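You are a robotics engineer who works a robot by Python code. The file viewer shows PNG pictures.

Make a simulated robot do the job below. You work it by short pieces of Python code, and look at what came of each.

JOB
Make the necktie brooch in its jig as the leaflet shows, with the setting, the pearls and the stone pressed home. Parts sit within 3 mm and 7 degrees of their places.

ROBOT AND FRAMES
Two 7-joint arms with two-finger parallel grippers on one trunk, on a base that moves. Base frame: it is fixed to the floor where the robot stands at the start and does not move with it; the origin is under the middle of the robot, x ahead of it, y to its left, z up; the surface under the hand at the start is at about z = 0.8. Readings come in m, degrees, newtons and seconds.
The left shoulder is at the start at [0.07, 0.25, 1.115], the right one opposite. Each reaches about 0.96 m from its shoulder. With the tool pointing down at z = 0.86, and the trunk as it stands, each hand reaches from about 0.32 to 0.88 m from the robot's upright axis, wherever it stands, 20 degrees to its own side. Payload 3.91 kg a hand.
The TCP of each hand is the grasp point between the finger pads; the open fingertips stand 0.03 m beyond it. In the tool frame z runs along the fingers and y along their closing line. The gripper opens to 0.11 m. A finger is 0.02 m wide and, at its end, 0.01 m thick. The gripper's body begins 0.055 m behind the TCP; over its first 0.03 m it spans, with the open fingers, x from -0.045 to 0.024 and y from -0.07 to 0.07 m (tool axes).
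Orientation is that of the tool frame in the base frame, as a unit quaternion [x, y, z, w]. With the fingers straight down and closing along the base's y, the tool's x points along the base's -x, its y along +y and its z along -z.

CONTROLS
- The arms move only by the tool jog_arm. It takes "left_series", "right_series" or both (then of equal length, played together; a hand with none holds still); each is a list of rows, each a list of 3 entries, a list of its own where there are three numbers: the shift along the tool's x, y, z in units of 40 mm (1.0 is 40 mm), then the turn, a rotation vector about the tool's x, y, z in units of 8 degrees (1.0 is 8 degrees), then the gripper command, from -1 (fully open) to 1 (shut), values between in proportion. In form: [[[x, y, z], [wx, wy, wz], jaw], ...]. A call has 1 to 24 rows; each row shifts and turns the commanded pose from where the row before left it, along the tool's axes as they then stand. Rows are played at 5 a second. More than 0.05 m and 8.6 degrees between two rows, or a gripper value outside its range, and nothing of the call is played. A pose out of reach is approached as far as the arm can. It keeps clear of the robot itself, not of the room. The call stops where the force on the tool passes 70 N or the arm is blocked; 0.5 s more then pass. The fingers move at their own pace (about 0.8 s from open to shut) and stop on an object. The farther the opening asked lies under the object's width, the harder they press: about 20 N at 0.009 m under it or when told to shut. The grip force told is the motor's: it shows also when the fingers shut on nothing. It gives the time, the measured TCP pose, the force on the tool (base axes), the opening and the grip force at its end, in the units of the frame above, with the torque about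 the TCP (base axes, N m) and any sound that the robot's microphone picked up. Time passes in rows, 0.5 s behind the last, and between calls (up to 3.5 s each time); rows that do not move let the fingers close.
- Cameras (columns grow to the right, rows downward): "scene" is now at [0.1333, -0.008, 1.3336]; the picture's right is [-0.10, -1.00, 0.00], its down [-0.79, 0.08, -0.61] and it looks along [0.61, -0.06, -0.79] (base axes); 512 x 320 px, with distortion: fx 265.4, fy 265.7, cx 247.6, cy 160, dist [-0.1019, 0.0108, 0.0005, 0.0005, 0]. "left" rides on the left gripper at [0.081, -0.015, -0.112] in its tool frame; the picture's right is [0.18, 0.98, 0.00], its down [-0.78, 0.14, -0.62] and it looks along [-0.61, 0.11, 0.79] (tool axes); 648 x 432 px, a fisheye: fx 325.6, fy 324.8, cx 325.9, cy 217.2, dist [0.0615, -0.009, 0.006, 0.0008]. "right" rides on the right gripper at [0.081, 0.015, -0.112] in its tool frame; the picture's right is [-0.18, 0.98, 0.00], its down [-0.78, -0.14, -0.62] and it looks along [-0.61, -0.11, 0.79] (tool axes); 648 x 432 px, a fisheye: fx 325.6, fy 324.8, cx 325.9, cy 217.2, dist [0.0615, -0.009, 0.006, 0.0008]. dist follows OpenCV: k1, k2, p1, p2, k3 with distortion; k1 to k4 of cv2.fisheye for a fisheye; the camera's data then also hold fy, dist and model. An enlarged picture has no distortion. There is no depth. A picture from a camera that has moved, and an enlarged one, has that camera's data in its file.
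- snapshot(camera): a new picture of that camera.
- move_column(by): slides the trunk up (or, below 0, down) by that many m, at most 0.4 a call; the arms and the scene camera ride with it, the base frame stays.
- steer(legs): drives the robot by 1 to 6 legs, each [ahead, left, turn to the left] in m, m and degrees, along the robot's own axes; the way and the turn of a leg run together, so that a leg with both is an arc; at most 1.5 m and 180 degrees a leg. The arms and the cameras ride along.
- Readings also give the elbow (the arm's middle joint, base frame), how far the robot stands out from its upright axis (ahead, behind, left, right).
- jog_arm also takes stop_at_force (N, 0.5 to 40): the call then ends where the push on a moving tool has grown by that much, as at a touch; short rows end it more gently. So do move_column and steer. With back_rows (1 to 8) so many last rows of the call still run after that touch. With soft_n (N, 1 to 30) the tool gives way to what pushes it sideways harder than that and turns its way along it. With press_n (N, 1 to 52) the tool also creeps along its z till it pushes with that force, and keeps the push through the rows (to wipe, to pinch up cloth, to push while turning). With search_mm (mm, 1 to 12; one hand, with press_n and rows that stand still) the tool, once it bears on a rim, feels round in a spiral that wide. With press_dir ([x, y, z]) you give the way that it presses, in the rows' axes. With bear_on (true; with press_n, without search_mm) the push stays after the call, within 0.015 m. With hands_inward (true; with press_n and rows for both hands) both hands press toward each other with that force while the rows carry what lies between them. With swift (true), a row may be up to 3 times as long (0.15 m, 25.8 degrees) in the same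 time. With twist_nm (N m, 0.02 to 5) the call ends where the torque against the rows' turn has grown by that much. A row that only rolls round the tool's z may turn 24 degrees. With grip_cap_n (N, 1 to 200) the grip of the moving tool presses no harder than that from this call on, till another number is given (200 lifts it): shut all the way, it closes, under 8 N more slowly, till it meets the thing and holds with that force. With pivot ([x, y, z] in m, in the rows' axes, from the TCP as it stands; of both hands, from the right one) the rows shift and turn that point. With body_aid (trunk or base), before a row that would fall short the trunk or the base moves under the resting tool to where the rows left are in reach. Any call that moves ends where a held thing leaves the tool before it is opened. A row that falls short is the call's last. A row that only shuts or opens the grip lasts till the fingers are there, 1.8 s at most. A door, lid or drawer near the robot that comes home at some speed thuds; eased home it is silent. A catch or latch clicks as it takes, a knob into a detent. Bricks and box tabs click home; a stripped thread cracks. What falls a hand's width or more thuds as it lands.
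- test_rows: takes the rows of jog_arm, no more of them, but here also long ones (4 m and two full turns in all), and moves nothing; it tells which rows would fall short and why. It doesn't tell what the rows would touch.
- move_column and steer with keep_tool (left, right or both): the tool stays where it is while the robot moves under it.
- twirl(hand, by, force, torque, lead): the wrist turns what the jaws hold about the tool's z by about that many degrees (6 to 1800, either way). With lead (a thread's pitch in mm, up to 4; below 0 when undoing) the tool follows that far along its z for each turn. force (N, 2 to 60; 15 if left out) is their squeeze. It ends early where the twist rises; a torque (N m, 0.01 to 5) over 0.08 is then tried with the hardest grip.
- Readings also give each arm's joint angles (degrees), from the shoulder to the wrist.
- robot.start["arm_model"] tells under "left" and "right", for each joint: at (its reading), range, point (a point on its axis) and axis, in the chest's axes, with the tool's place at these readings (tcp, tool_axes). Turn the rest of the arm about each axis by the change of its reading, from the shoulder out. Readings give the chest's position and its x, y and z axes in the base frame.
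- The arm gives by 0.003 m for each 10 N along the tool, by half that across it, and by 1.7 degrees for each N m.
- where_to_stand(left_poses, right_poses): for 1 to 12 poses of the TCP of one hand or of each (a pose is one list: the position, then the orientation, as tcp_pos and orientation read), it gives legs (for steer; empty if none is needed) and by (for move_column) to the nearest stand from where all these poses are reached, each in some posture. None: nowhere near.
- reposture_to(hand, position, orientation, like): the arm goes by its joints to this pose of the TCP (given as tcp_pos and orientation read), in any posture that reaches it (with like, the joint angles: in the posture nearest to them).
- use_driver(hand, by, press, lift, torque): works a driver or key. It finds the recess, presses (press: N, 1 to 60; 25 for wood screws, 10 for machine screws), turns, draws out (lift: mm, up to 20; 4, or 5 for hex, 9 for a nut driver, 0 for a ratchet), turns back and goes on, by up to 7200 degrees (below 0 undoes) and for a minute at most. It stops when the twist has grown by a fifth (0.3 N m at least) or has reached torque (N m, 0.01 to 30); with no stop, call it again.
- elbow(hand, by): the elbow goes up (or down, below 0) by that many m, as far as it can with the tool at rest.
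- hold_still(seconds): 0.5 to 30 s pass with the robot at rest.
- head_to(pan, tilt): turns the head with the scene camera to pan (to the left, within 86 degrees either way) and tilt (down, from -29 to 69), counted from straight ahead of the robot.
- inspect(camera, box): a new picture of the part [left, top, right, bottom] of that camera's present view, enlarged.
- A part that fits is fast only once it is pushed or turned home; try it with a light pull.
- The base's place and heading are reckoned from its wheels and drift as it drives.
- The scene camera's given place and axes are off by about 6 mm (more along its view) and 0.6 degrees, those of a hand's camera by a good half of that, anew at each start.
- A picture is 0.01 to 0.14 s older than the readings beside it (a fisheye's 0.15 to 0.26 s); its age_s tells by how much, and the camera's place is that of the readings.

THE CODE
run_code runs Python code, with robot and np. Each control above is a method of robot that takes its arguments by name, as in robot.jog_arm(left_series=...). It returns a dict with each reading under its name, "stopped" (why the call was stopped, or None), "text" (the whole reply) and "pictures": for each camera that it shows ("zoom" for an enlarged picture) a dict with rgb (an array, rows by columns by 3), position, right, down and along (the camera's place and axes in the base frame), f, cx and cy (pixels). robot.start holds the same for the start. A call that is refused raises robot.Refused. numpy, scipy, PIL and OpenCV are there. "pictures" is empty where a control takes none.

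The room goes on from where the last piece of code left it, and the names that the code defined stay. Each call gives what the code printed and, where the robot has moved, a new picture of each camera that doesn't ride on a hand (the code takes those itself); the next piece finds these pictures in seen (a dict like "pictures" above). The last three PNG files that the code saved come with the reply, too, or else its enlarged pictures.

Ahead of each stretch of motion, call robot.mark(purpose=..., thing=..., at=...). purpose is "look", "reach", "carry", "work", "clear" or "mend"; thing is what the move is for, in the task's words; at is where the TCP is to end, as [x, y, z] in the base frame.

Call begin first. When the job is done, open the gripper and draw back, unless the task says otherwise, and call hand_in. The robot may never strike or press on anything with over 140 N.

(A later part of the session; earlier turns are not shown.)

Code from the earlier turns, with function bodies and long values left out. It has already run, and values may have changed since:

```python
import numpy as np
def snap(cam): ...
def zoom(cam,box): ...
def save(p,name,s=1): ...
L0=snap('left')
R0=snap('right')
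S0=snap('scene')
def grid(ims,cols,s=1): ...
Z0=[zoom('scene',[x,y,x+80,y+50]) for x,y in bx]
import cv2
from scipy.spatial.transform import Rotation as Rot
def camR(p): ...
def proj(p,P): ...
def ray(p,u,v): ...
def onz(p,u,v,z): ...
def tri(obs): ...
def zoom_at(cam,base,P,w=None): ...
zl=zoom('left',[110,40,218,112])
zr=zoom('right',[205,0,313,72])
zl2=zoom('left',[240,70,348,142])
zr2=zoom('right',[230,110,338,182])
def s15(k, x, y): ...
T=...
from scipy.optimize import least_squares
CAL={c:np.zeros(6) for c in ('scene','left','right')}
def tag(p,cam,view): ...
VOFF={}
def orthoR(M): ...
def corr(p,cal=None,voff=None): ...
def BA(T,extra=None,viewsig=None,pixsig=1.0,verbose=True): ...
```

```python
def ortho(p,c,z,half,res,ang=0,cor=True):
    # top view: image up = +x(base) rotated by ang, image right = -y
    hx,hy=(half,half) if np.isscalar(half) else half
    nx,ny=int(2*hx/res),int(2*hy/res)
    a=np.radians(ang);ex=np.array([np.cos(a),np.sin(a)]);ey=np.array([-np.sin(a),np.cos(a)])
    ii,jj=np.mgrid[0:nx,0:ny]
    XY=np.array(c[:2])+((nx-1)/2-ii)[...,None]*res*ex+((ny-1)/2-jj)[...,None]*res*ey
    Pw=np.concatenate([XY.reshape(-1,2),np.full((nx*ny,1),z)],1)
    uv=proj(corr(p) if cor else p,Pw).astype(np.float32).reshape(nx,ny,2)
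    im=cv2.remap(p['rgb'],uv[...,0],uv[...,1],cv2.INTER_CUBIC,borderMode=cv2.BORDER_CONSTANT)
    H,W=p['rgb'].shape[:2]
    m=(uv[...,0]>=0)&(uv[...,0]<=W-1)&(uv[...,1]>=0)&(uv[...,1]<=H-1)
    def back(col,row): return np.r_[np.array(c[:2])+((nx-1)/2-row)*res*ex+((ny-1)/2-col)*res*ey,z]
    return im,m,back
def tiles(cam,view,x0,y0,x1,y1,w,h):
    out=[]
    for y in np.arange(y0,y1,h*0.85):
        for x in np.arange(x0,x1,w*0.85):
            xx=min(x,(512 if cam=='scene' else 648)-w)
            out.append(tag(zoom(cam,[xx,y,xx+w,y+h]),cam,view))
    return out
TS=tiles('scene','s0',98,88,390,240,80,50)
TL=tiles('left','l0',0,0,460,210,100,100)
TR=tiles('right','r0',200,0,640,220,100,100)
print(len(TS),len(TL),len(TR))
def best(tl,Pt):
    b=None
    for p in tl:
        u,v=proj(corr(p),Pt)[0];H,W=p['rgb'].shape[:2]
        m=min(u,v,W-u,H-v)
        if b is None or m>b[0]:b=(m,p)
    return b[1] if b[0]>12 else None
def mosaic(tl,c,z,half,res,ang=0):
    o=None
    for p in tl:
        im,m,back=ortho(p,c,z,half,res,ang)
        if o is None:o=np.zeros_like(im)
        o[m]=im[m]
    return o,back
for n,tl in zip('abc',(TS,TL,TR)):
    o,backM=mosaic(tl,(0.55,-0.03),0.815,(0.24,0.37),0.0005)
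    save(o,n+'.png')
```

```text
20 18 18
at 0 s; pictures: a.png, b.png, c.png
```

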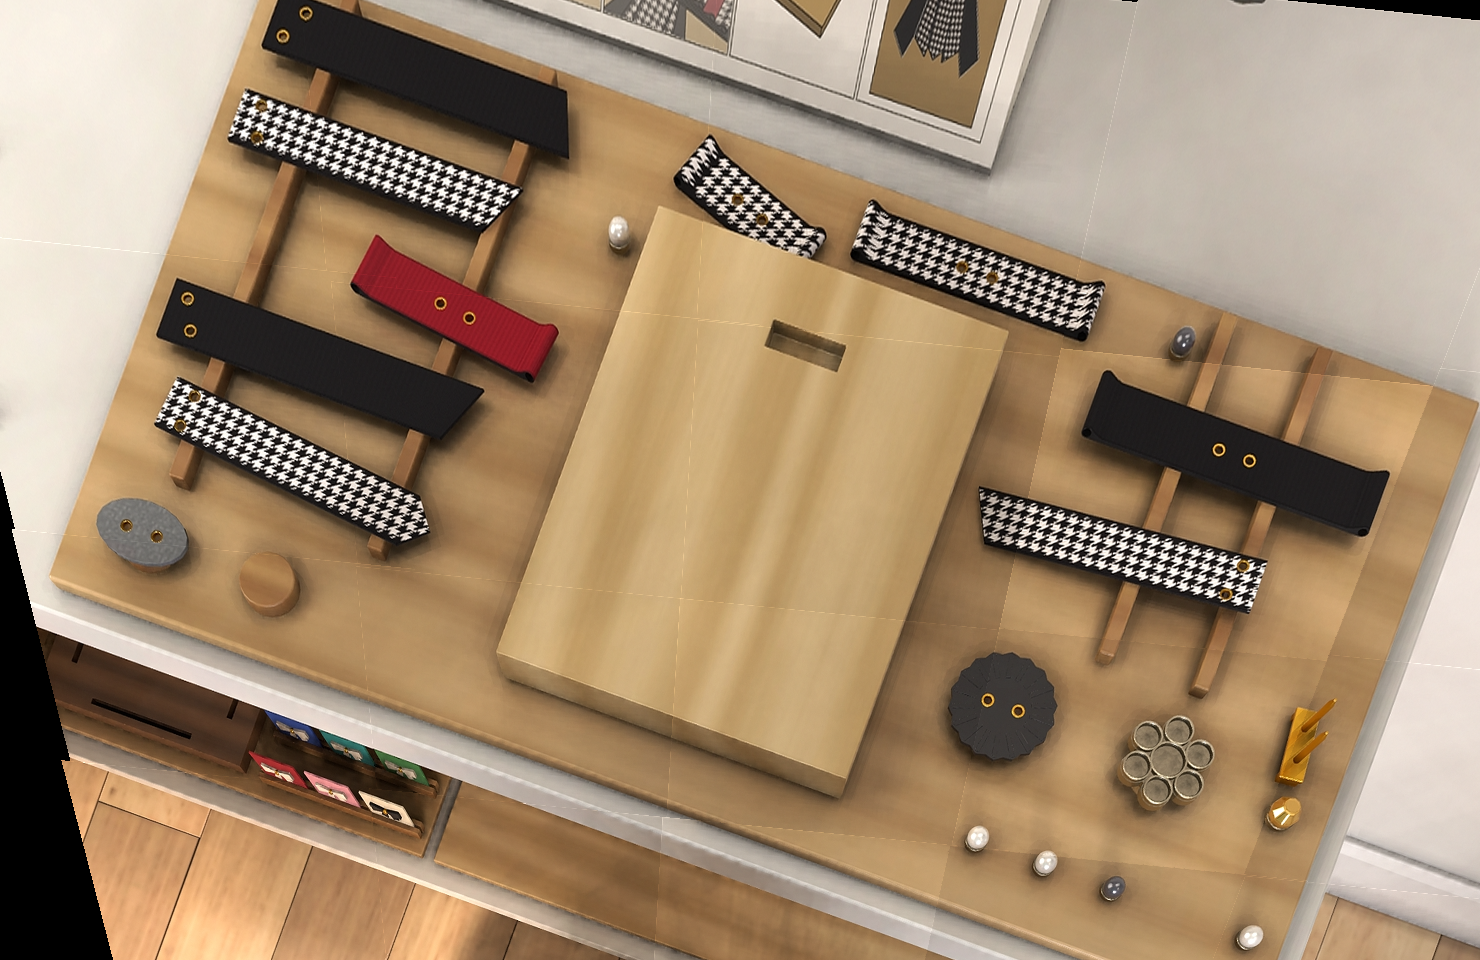

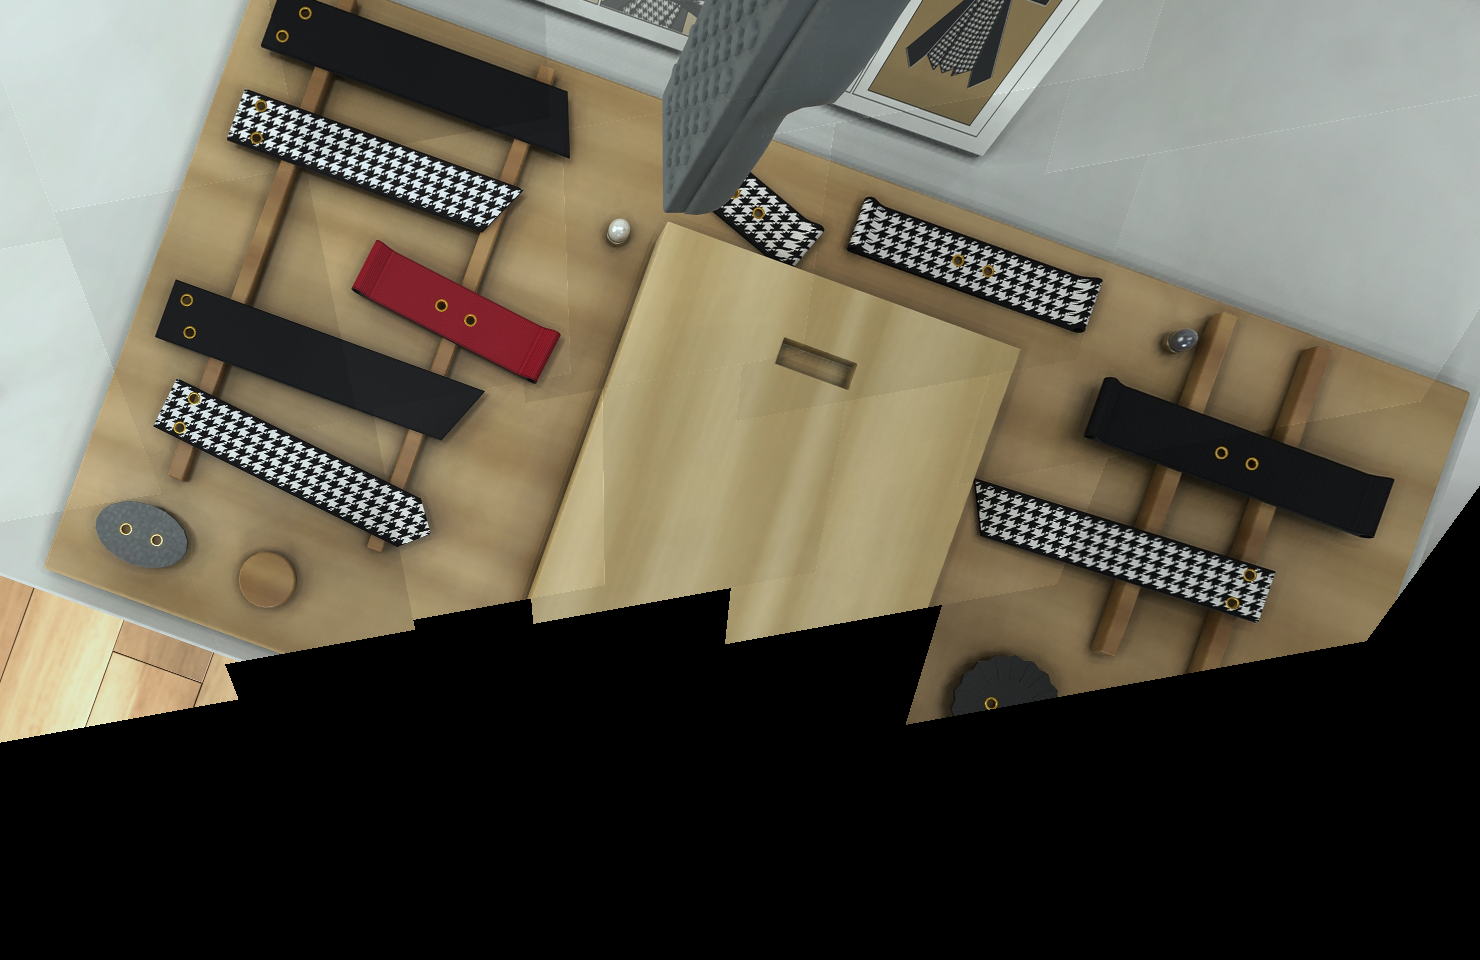

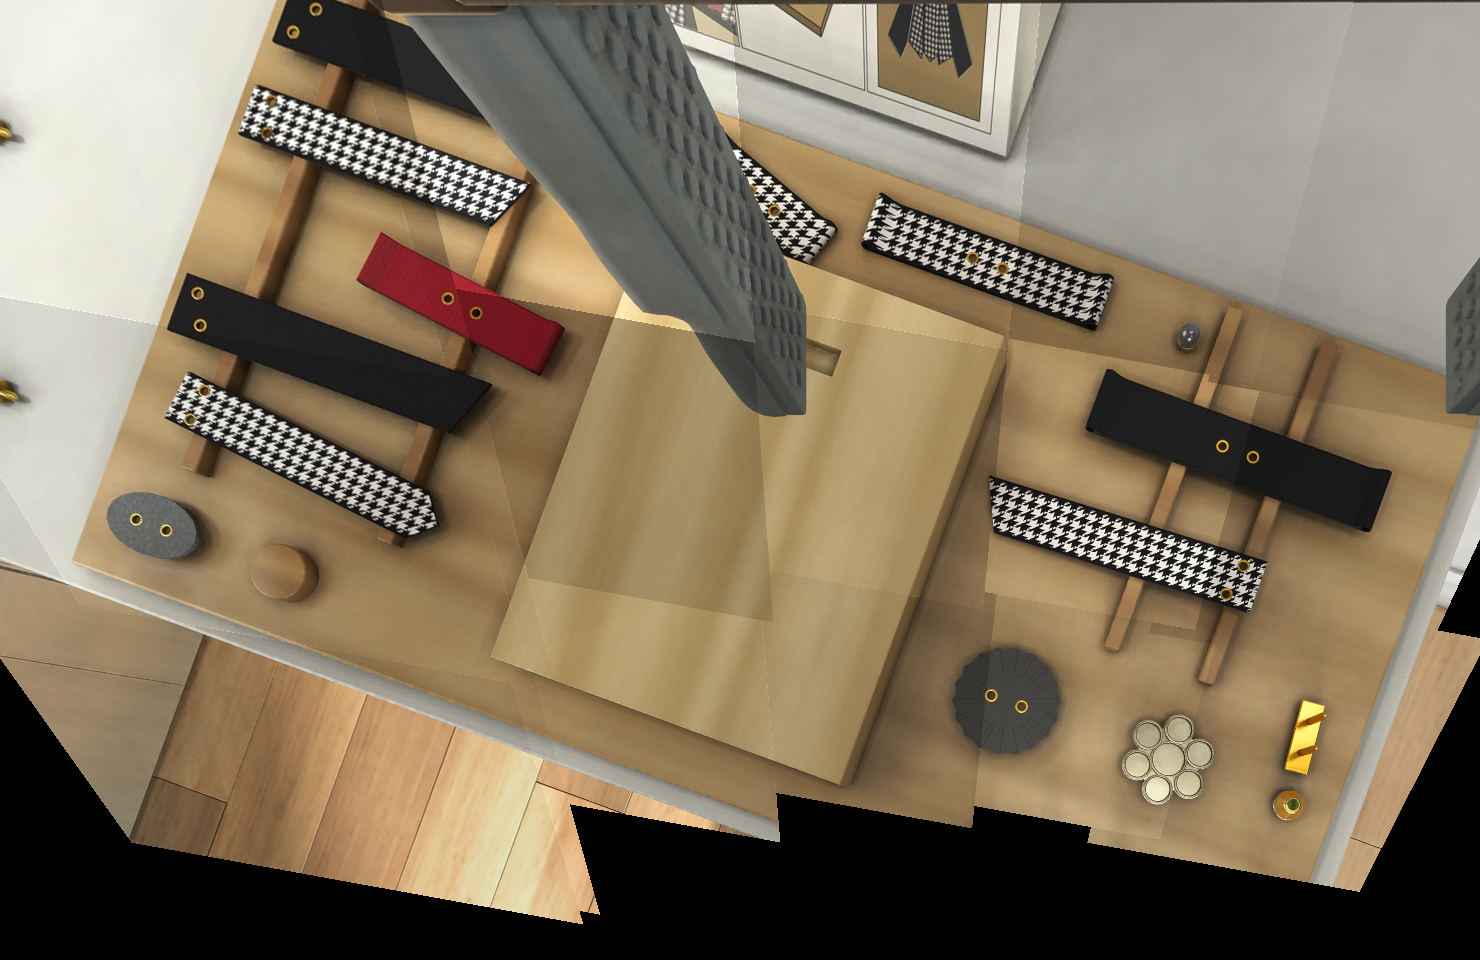

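```python
from scipy import ndimage as ndi
def ringfit(p,Pt,search=0.002,res=0.00005,r_in=0.0021,r_out=0.0031,dbg=None):
    half=search+0.0048
    im,m,back=ortho(p,Pt,Pt[2],half,res)
    f=im.astype(np.float32)
    g=(f[...,1]-f[...,2]).clip(0,None)/(f[...,1]+40)   # gold-ness
    g=g*np.sqrt(f[...,1].clip(0,140)/140)
    n=int(0.0042/res);yy,xx=np.mgrid[-n:n+1,-n:n+1]*res;r=np.hypot(xx,yy)
    ring=((r>r_in)&(r<r_out)).astype(np.float32);out=((r>=r_out)&(r<r_out+0.0008)).astype(np.float32);inn=((r<=r_in)&(r>r_in-0.0007)).astype(np.float32)
    K=ring/ring.sum()-0.7*out/out.sum()-0.3*inn/inn.sum()
    s=cv2.matchTemplate(g,K,cv2.TM_CCORR)
    i,j=np.unravel_index(s.argmax(),s.shape)
    Q=back(j+n,i+n)
    if dbg is not None:
        d=im.copy();cv2.circle(d,(int(j+n),int(i+n)),int(r_out/res),(0,255,255),1);cv2.circle(d,(int(j+n),int(i+n)),int(r_in/res),(0,255,255),1)
        dbg.append(cv2.resize(d,(160,160),interpolation=cv2.INTER_AREA))
    u,v=proj(corr(p),Q)[0]
    return (p,u,v),s.max(),Q
G={ # scene,left,right mosaic pixels
'bA1':[(306,13),(305,13),(316,9)],'bA2':[(283,36),(282,36),(293,32)],
'hA1':[(262,105),(261,105),(272,101)],'hA2':[(257,137),(256,137),(266,133)],
'red2':[(440,303),(441,305),(447,298)],'red1':[(469,318),(470,320),(476,313)],
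'bB1':[(187,298),(186,300),(197,293)],'bB2':[(190,330),(189,332),(200,325)],
'hC1':[(195,396),(194,398),(204,390)],'hC2':[(180,425),(180,427),(190,419)],
'fe1':[(126,525),(126,529),(136,519)],'fe2':[(156,536),(156,540),(166,530)],
'hs1':[(738,199),None,None],'hs2':[(762,219),(758,213),(774,211)],
'hl2':[(962,267),(958,260),(972,258)],'hl1':[(992,277),(988,271),(1002,268)],
'bl2':[(1219,450),(1221,453),(1222,446)],'bl1':[(1249,460),(1252,464),(1253,457)],
'ht1':[(1243,566),(1249,575),(1243,565)],'ht2':[(1226,594),(1232,603),(1226,594)],
'ro1':[(987,700),(991,704),(991,695)],'ro2':[(1018,711),None,(1021,706)]}
dbg=[];TE={}
for k,g in G.items():
    o=[]
    for tl,px in zip((TS,TL,TR),g):
        if px is None: continue
        Pt=backM(*px);p=best(tl,Pt)
        if p is None: continue
        ob,sc,Q=ringfit(p,Pt,dbg=dbg);o.append(ob)
    TE[k]=o
save(grid(dbg,9),'a.png')
T.update({k:o for k,o in TE.items() if len(o)>1})
P=BA(T)
```

```text
scene [-4.8419 -0.0246  6.2433] [-0.1421 -0.4366  0.1158] sd [2.29 2.46 3.66] [0.18 0.2  0.15]
left [-0.6718  0.0999  2.5402] [-0.0189 -0.2484  0.0135] sd [2.21 1.97 3.26] [0.17 0.19 0.15]
right [-1.304  -0.1471 -5.223 ] [ 0.0329  0.2319 -0.1116] sd [2.37 1.77 3.13] [0.17 0.18 0.15]
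red1 [0.6299 0.1036 0.8182] [0.7, 0.3, 0.3]
red2 [0.6373 0.1179 0.8181] [0.6, 0.2, 0.3]
bl1 [ 0.5582 -0.2838  0.8187] [0.1, 0.1, 0.1]
bl2 [ 0.5637 -0.2687  0.8186] [0.1, 0.0, 0.0]
ht1 [ 0.5028 -0.2782  0.8231] [0.2, 0.3, 0.1]
ht2 [ 0.4891 -0.2699  0.8228] [0.1, 0.3, 0.1]
slotFL [ 0.6173 -0.0466  0.8301] [0.5, 0.3]
slotFR [ 0.6046 -0.0822  0.8301] [0.2, 0.1]
slotNR [ 0.5923 -0.0779  0.8297] [0.2, 0.2]
slotNL [ 0.6043 -0.0421  0.8305] [0.4, 0.3]
tip1 [ 0.4272 -0.3131  0.8392] [0.5, 0.3]
tip2 [ 0.4119 -0.3091  0.8392] [0.2, 0.1]
barNR [ 0.4006 -0.3117  0.8161] [1.2, 0.7]
barNL [ 0.4035 -0.3003  0.8146] [1.9, 1.0]
barFL [ 0.4378 -0.3095  0.8152] [0.2, 0.1]
setC [ 0.4071 -0.2415  0.8229] [0.1, 0.1]
stone [ 0.3851 -0.3034  0.8211] [0.5, 0.3]
hl1 [ 0.6574 -0.1586  0.8104] [0.2, 0.1, 0.0]
hl2 [ 0.6628 -0.1435  0.8104] [0.2, 0.1, 0.0]
bA1 [0.7829 0.1852 0.8168] [0.2, 0.3, 0.4]
bA2 [0.7715 0.1966 0.8168] [0.1, 0.1, 0.2]
hA1 [0.7368 0.2073 0.817 ] [0.2, 0.1, 0.1]
hA2 [0.7207 0.2095 0.8173] [0.2, 0.1, 0.1]
bB1 [0.6405 0.2441 0.817 ] [0.2, 0.1, 0.1]
bB2 [0.6244 0.2427 0.8171] [0.1, 0.1, 0.1]
hC1 [0.5916 0.2405 0.8173] [0.1, 0.1, 0.1]
hC2 [0.5773 0.2478 0.817 ] [0.1, 0.0, 0.0]
fe1 [0.5271 0.2744 0.8172] [0.3, 0.3, 0.2]
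fe2 [0.5215 0.2592 0.8173] [0.1, 0.1, 0.2]
hs2 [ 0.6868 -0.0425  0.8103] [0.2, 0.2, 0.1]
ro1 [ 0.4397 -0.154   0.8181] [0.1, 0.1]
ro2 [ 0.4343 -0.1691  0.818 ] [0.0, 0.0]
at 0 s; pictures: a.png
```

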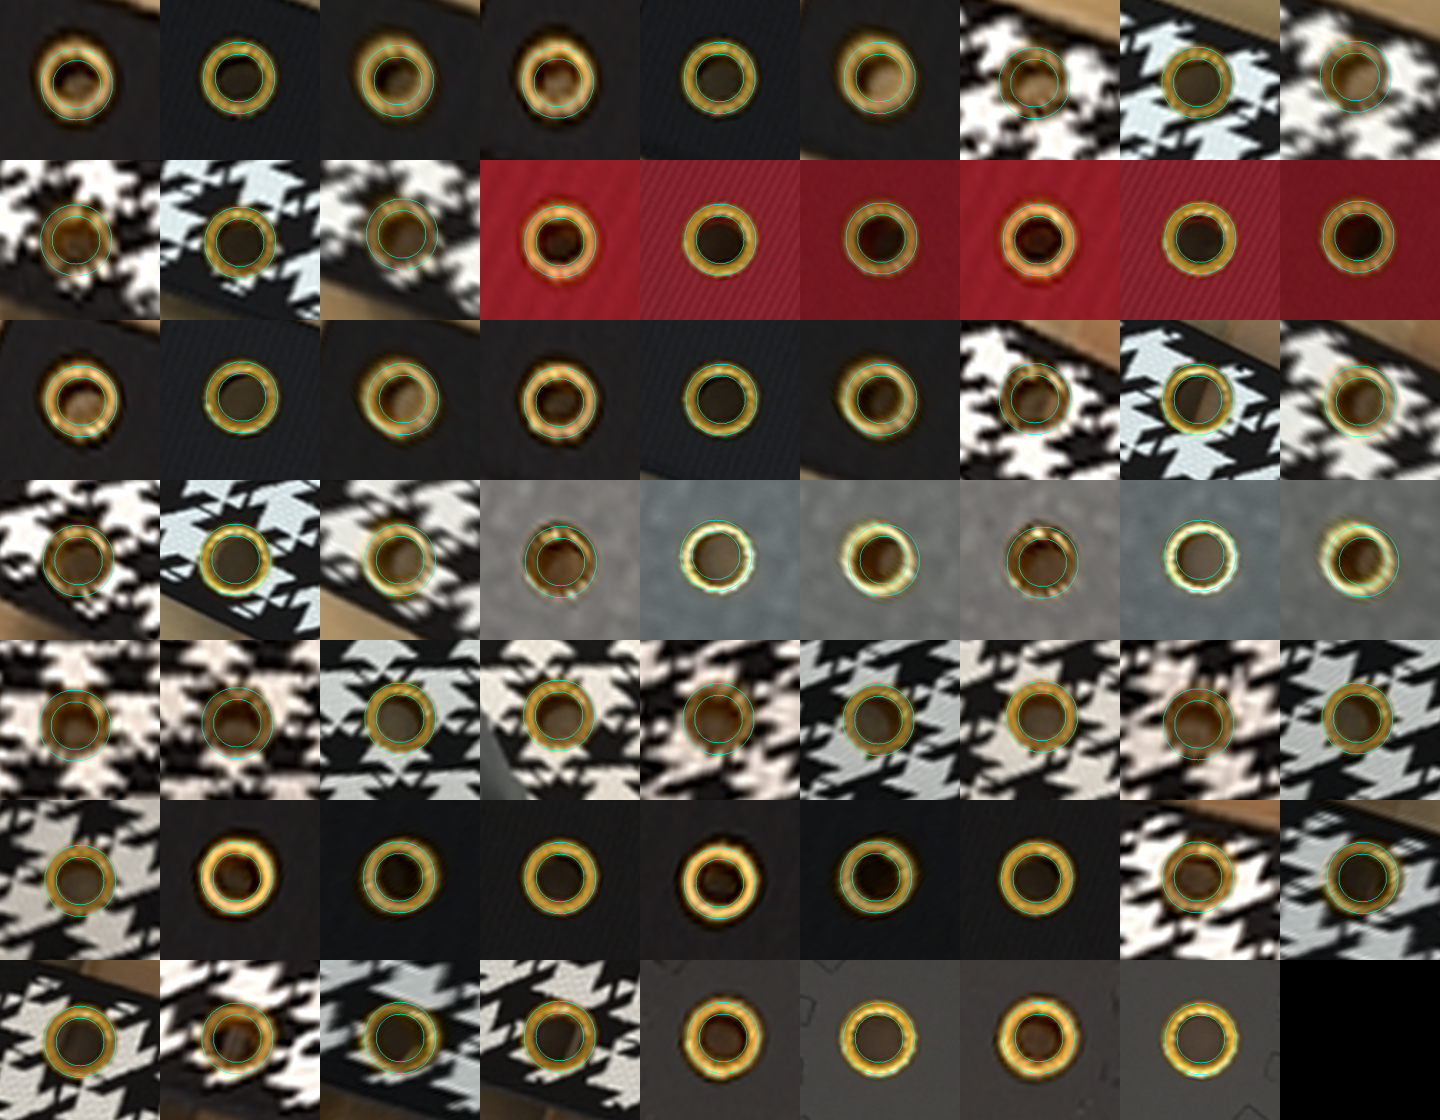

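```python
CAMT={'left':np.array([0.081,-0.015,-0.112]),'right':np.array([0.081,0.015,-0.112])}
def pose(r,h):
    return np.array(r[h+'_tcp_pos'],float),Rot.from_quat(r[h+'_orientation']).as_matrix()
st=robot.start
print([st[k] for k in ('left_tcp_pos','left_orientation','right_tcp_pos','right_orientation','left_gripper_width')])
FZ={}
ims=[];ims2=[]
for h,base in (('left',L0),('right',R0)):
    p,R=pose(st,h)
    print(h,R.T@(base['position']-p),(R.T@camR(base)).T)
    for s in (-1,1):
        tip=p+R@np.array([0,s*0.058,0.018])
        u,v=proj(corr(base),tip)[0]
        z=tag(zoom(h,[u-50,v-50,u+50,v+50]),h,h[0]+'0');FZ[h,s]=z
        zs=tag(zoom_at('scene',corr(S0),tip,80),'scene','s0');FZ[h,s,'s']=zs
        for zz,L in ((z,ims),(zs,ims2)):
            im=zz['rgb'].copy()
            for x in(-0.01,0.01):
                for y in (0.055,0.065):
                    a=proj(corr(zz),[p+R@np.array([x,s*y,0.03]),p+R@np.array([x,s*y,0.0])])
                    cv2.circle(im,tuple(a[0].round().astype(int).tolist()),2,(255,0,0),-1)
                    cv2.circle(im,tuple(a[1].round().astype(int).tolist()),2,(0,255,0),-1)
            L.append(im)
save(grid(ims,2),'a.png');save(grid(ims2,2),'b.png',1.5)
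```

```text
[[0.5605, 0.1392, 1.1196], [-0.002, 1.0, 0.0, -0.001], [0.4587, -0.1988, 1.1141], [0.0, 1.0, 0.0, -0.001], 0.1099]
left [ 0.0813 -0.0127 -0.112 ] [[ 0.1758  0.9844 -0.0015]
 [-0.7748  0.1374 -0.6172]
 [-0.6074  0.1096  0.7868]]
right [ 0.0797  0.0145 -0.1125] [[-0.1795  0.9838 -0.0004]
 [-0.7746 -0.1415 -0.6165]
 [-0.6066 -0.1104  0.7873]]
at 0 s; pictures: a.png, b.png
```

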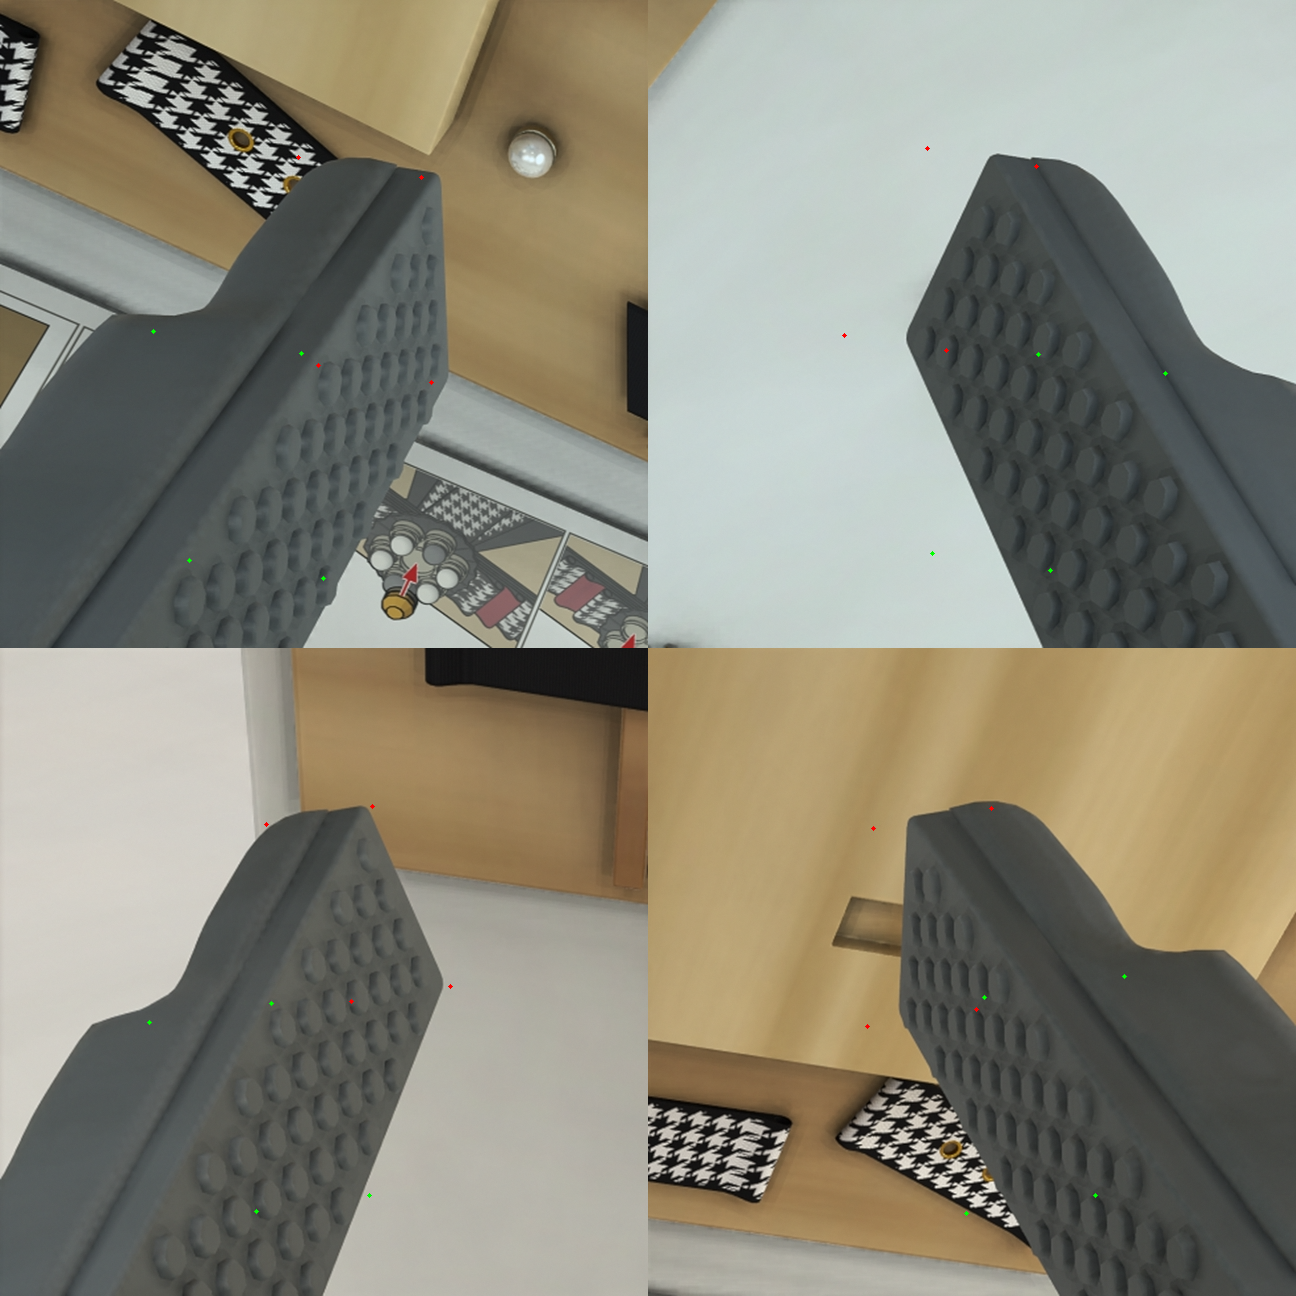

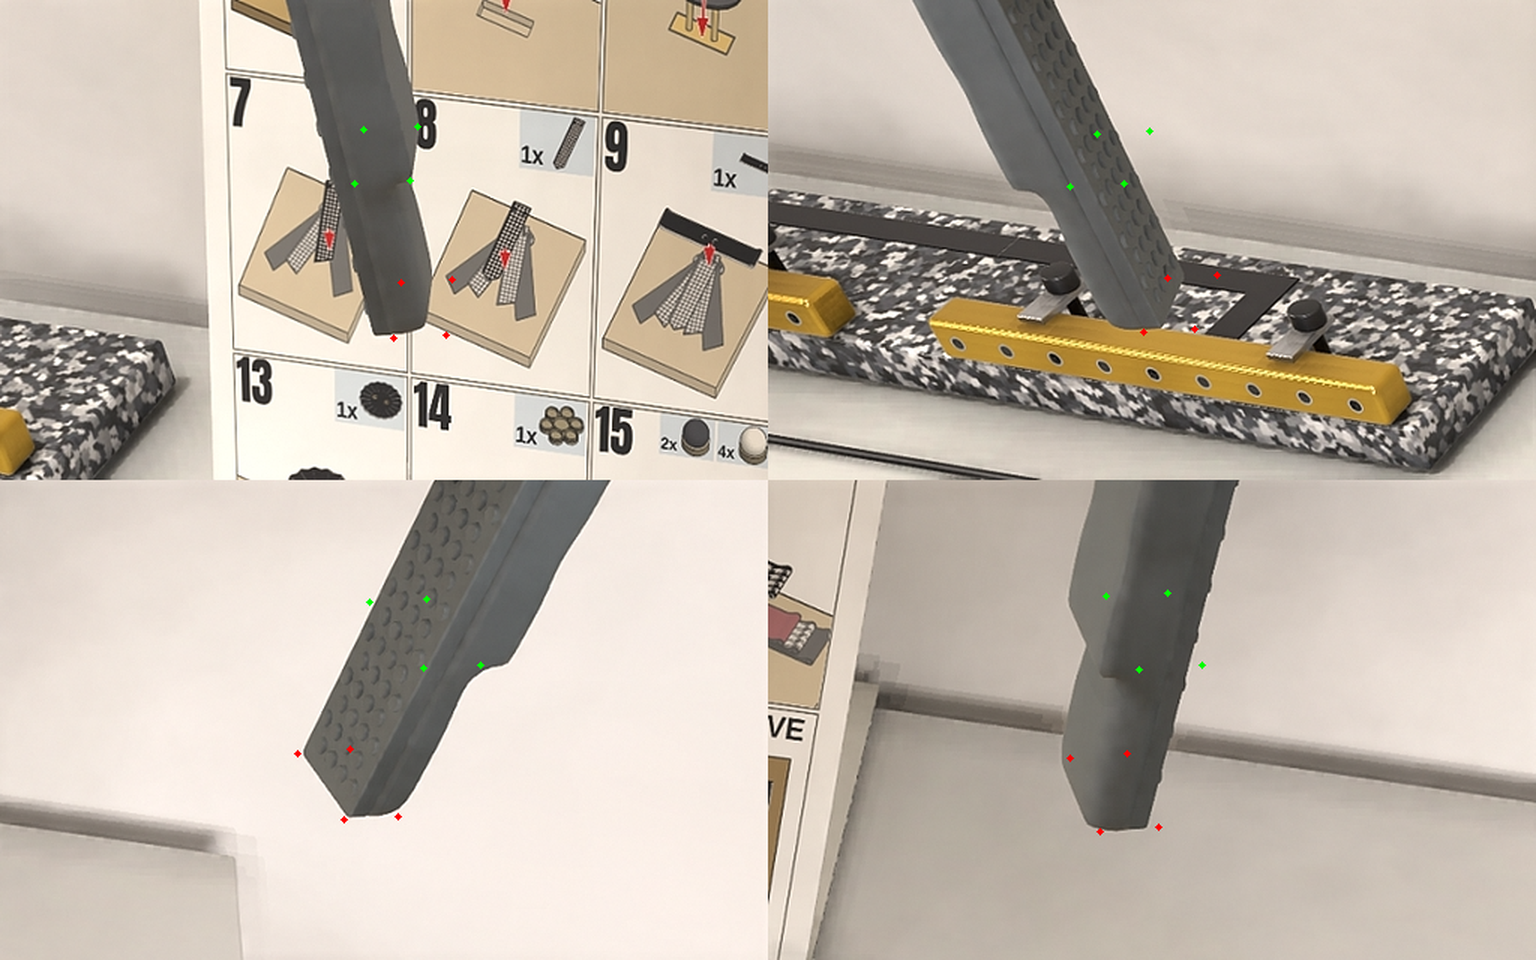

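```python
def m648(p,x,y): return (p,x%648,y%648)
def m15(p,x,y): return (p,(x%768+.5)/1.5-.5,(y%480+.5)/1.5-.5)
FING=[ # hand, side, xsign, obs
('left',-1,1,m648(FZ['left',-1],441,176)),('left',-1,-1,m648(FZ['left',-1],448,384)),
('left',1,1,m648(FZ['left',1],992,153)),('left',1,-1,m648(FZ['left',1],905,338)),
('right',-1,1,m648(FZ['right',-1],366,805)),('right',-1,-1,m648(FZ['right',-1],445,983)),
('right',1,1,m648(FZ['right',1],907,817)),('right',1,-1,m648(FZ['right',1],899,1018)),
('left',-1,1,m15(FZ['left',-1,'s'],373,336)),('left',1,1,m15(FZ['left',1,'s'],1166,327)),('left',1,-1,m15(FZ['left',1,'s'],1185,275)),
('right',-1,1,m15(FZ['right',-1,'s'],351,818)),('right',-1,-1,m15(FZ['right',-1,'s'],303,752)),('right',1,1,m15(FZ['right',1,'s'],1148,828))]
for h,s,xs,o in FING: T.setdefault(f'F{h}{s}{xs}',[])
for k in [k for k in T if k.startswith('F')]: T[k]=[o for h,s,xs,o in FING if f'F{h}{s}{xs}'==k]
for k in [k for k in T if len(T[k])<2]: del T[k]
P=BA(T,verbose=False)
for k in T:
    if k.startswith('F'):
        h='left' if 'left' in k else 'right';p,R=pose(st,h)
        print(k,R.T@(P[k]-p)*1000,[round(float(np.linalg.norm(proj(corr(q),P[k])[0]-(u,v))),1) for q,u,v in T[k]])
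print(P['bl1'],P['bA1'],P['fe1'],P['ro1'],P['hl1'])
a=[tag(zoom('scene',b),'scene','s0') for b in ([240,55,320,105+0],[140,50,220,100])]
b=[tag(zoom('left',[60,120,200,260]),'left','l0'),tag(zoom('right',[350,180,490,320]),'right','r0')]
LF=a+b
save(grid([q['rgb'] for q in LF],2),'a.png')
```

```text
scene [-5.1271 -1.2031  6.0391] [-0.2405 -0.4149  0.1532] sd [2.05 2.28 3.66] [0.17 0.19 0.15]
left [-0.2207 -0.5957  2.7304] [-0.1052 -0.3034 -0.0114] sd [2.17 1.95 3.27] [0.17 0.19 0.15]
right [-1.6859  0.1926 -5.0782] [ 0.0777  0.2578 -0.0872] sd [2.42 1.75 3.13] [0.17 0.19 0.15]
Fleft-11 [ 12.1041 -52.2559  27.5455] [0.3, 1.1]
Fleft11 [12.4466 59.1386 27.1502] [0.4, 2.0]
Fleft1-1 [-7.2088 59.3756 27.4996] [0.1, 0.4]
Fright-11 [ 10.6731 -55.1934  28.7319] [0.2, 0.7]
Fright-1-1 [ -8.8606 -55.0284  28.6264] [0.0, 0.1]
Fright11 [10.7217 57.2495 29.0599] [0.1, 0.3]
[ 0.5583 -0.284   0.8183] [0.7831 0.1852 0.8167] [0.5271 0.2742 0.8176] [ 0.4398 -0.1541  0.8179] [ 0.6576 -0.1587  0.8101]
at 0 s; pictures: a.png
```

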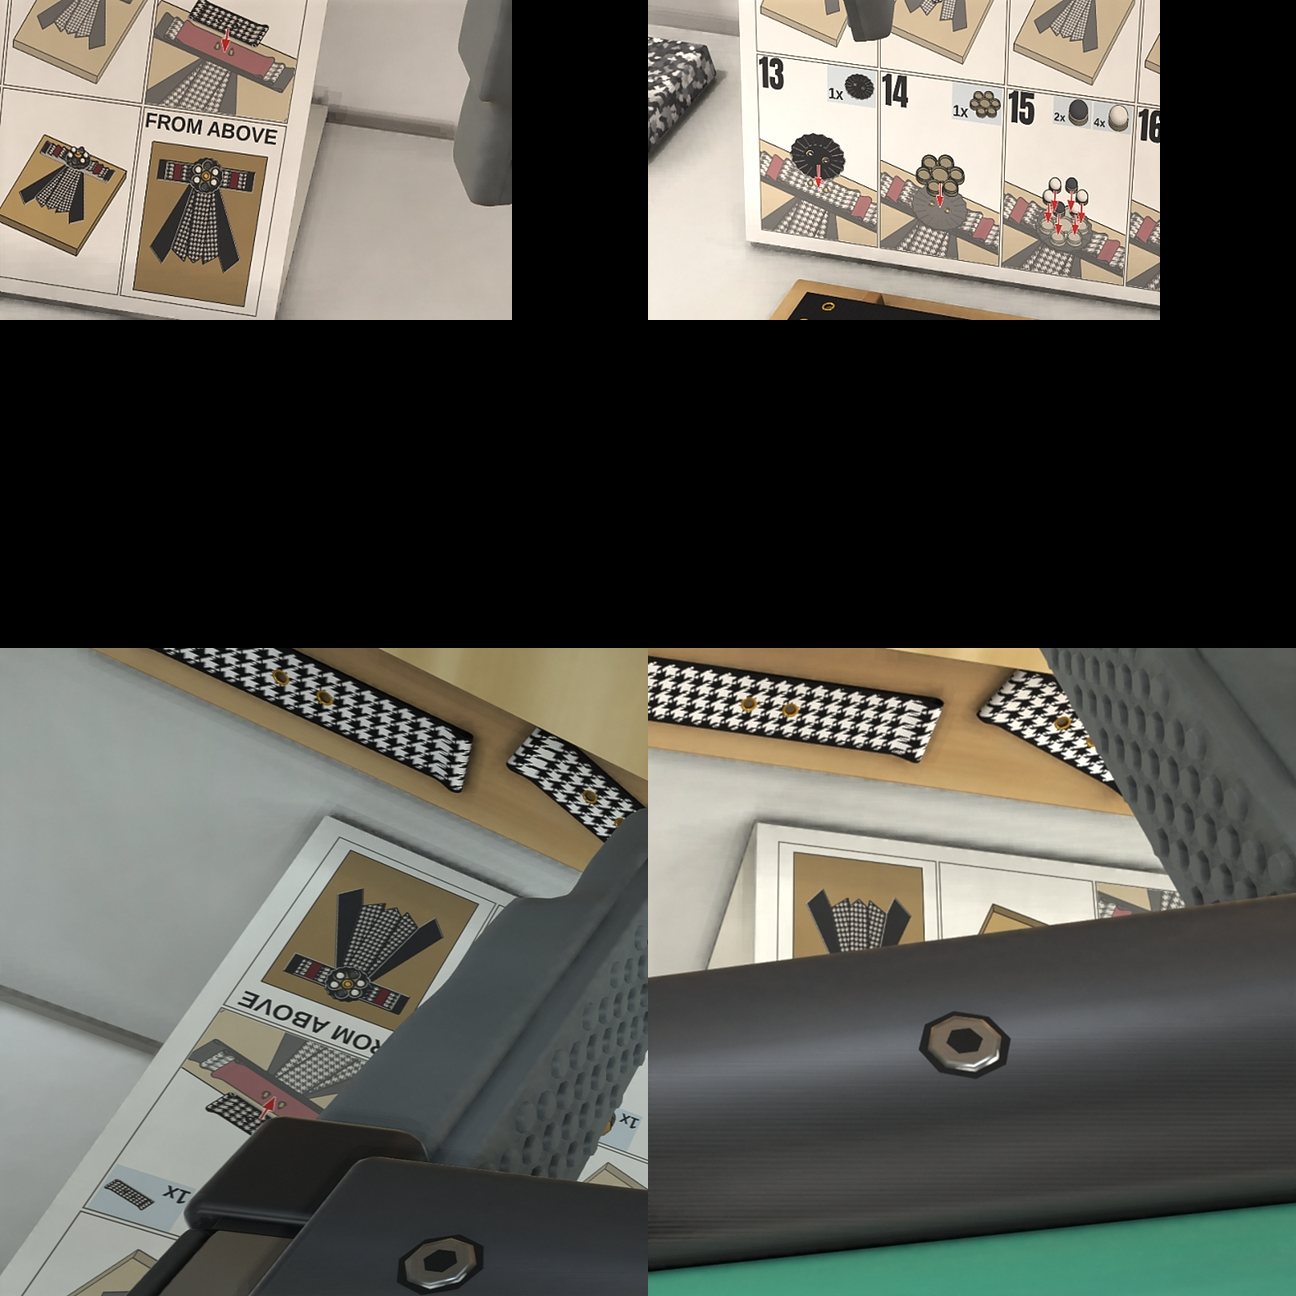

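```python
def ctri(obs): return tri([(corr(p),u,v) for p,u,v in obs])
print(ctri([m648(LF[2],328,816),m648(LF[3],756,822)]))
A=ctri([m648(LF[0],268,155),m648(LF[2],262,977)]);B=ctri([m648(LF[0],245,306),m648(LF[2],351,850),m648(LF[3],792,851)])
print(A,B)
JA=-19.3
def ex(a): a=np.radians(a);return np.array([np.cos(a),np.sin(a),0])
def ey(a): return ex(a+90)
d=A[0]-B[0];print('lean',np.degrees(np.arctan2(d@ex(JA),d[2])), d@ey(JA))
SL=np.mean([P[k] for k in ('slotFL','slotFR','slotNR','slotNL')],0);print('slot',SL)
def J(p): p=np.array(p)-SL;return np.array([p@ex(JA),p@ey(JA),p[2]])*1000
print(J(B[0]),J(A[0]))
for k in P:
    if k[0]!='F':print(k,J(P[k]).round(1))
def drawgrid(im,c,half,res,ang,step=0.01):
    hx,hy=half;im=im.copy();nx,ny=im.shape[:2]
    cj=J(np.r_[c[:2],0])/1000
    for v in np.arange(np.ceil((cj[0]-hx)/step),np.floor((cj[0]+hx)/step)+1)*step:
        r=int(round((nx-1)/2-(v-cj[0])/res));cv2.line(im,(0,r),(12,r),(0,0,255),1);cv2.putText(im,f'{v*1000:.0f}',(14,r+4),0,0.4,(0,0,255),1)
    for v in np.arange(np.ceil((cj[1]-hy)/step),np.floor((cj[1]+hy)/step)+1)*step:
        r=int(round((ny-1)/2-(v-cj[1])/res));cv2.line(im,(r,0),(r,12),(0,0,255),1);cv2.putText(im,f'{v*1000:.0f}',(r-12,24),0,0.4,(0,0,255),1)
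    return im
c=SL+0.05*ex(JA)
o1,_=mosaic(TL,c,0.810,(0.07,0.15),0.0002,JA);o2,_=mosaic(TL,c,0.830,(0.07,0.15),0.0002,JA);o3,_=mosaic(TS,c,0.810,(0.07,0.15),0.0002,JA)
save(drawgrid(o1,c,(0.07,0.15),0.0002,JA),'a.png');save(drawgrid(o2,c,(0.07,0.15),0.0002,JA),'b.png');save(drawgrid(o3,c,(0.07,0.15),0.0002,JA),'c.png')
```

```text
(array([ 0.7204, -0.1601,  0.8027]), array([0.0002, 0.0002]))
(array([ 0.7598, -0.1578,  0.8746]), array([0.0011, 0.0011])) (array([ 0.7297, -0.1477,  0.8129]), array([0.0005, 0.0002, 0.0003]))
lean 27.22295235370416 0.00044451832890695964
slot [ 0.6047 -0.0622  0.8299]
[146.2294 -39.4058 -16.9792] [177.9699 -38.9613  44.7204]
red1 [-30.9 164.8 -11.8]
red2 [-28.7 180.8 -11.9]
bl1 [  29.5 -224.7  -11.6]
bl2 [  29.7 -208.6  -11.6]
ht1 [ -24.6 -237.8   -7.2]
ht2 [ -40.3 -234.5   -7.5]
slotFL [ 6.8 18.9  0. ]
slotFR [  6.6 -18.9  -0. ]
slotNR [ -6.4 -18.8  -0.4]
slotNL [-6.9 18.9  0.4]
tip1 [ -84.5 -295.6    9.2]
tip2 [-100.3 -297.     9.2]
barNR [-110.1 -303.1  -13.9]
barNL [-111.2 -291.4  -15.5]
barFL [ -75.7 -288.7  -14.9]
setC [-127.2 -234.7   -7.1]
stone [-127.5 -300.4   -9. ]
hl1 [ 81.8 -73.6 -19.8]
hl2 [ 81.9 -57.6 -19.8]
bA1 [ 86.5 292.4 -13.2]
bA2 [ 72.  299.4 -13.1]
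hA1 [ 35.6 297.9 -12.9]
hA2 [ 19.8 294.7 -12.6]
bB1 [-67.5 300.8 -12.6]
bB2 [-82.2 294.1 -12.5]
hC1 [-112.4  281.2  -12.3]
hC2 [-128.3  283.3  -12.5]
fe1 [-184.4  291.8  -12.2]
fe2 [-184.6  275.7  -12.2]
hs2 [ 71.2  45.7 -19.8]
ro1 [-125.3 -141.2  -12. ]
ro2 [-125.5 -157.3  -12. ]
at 0 s; pictures: a.png, b.png, c.png
```

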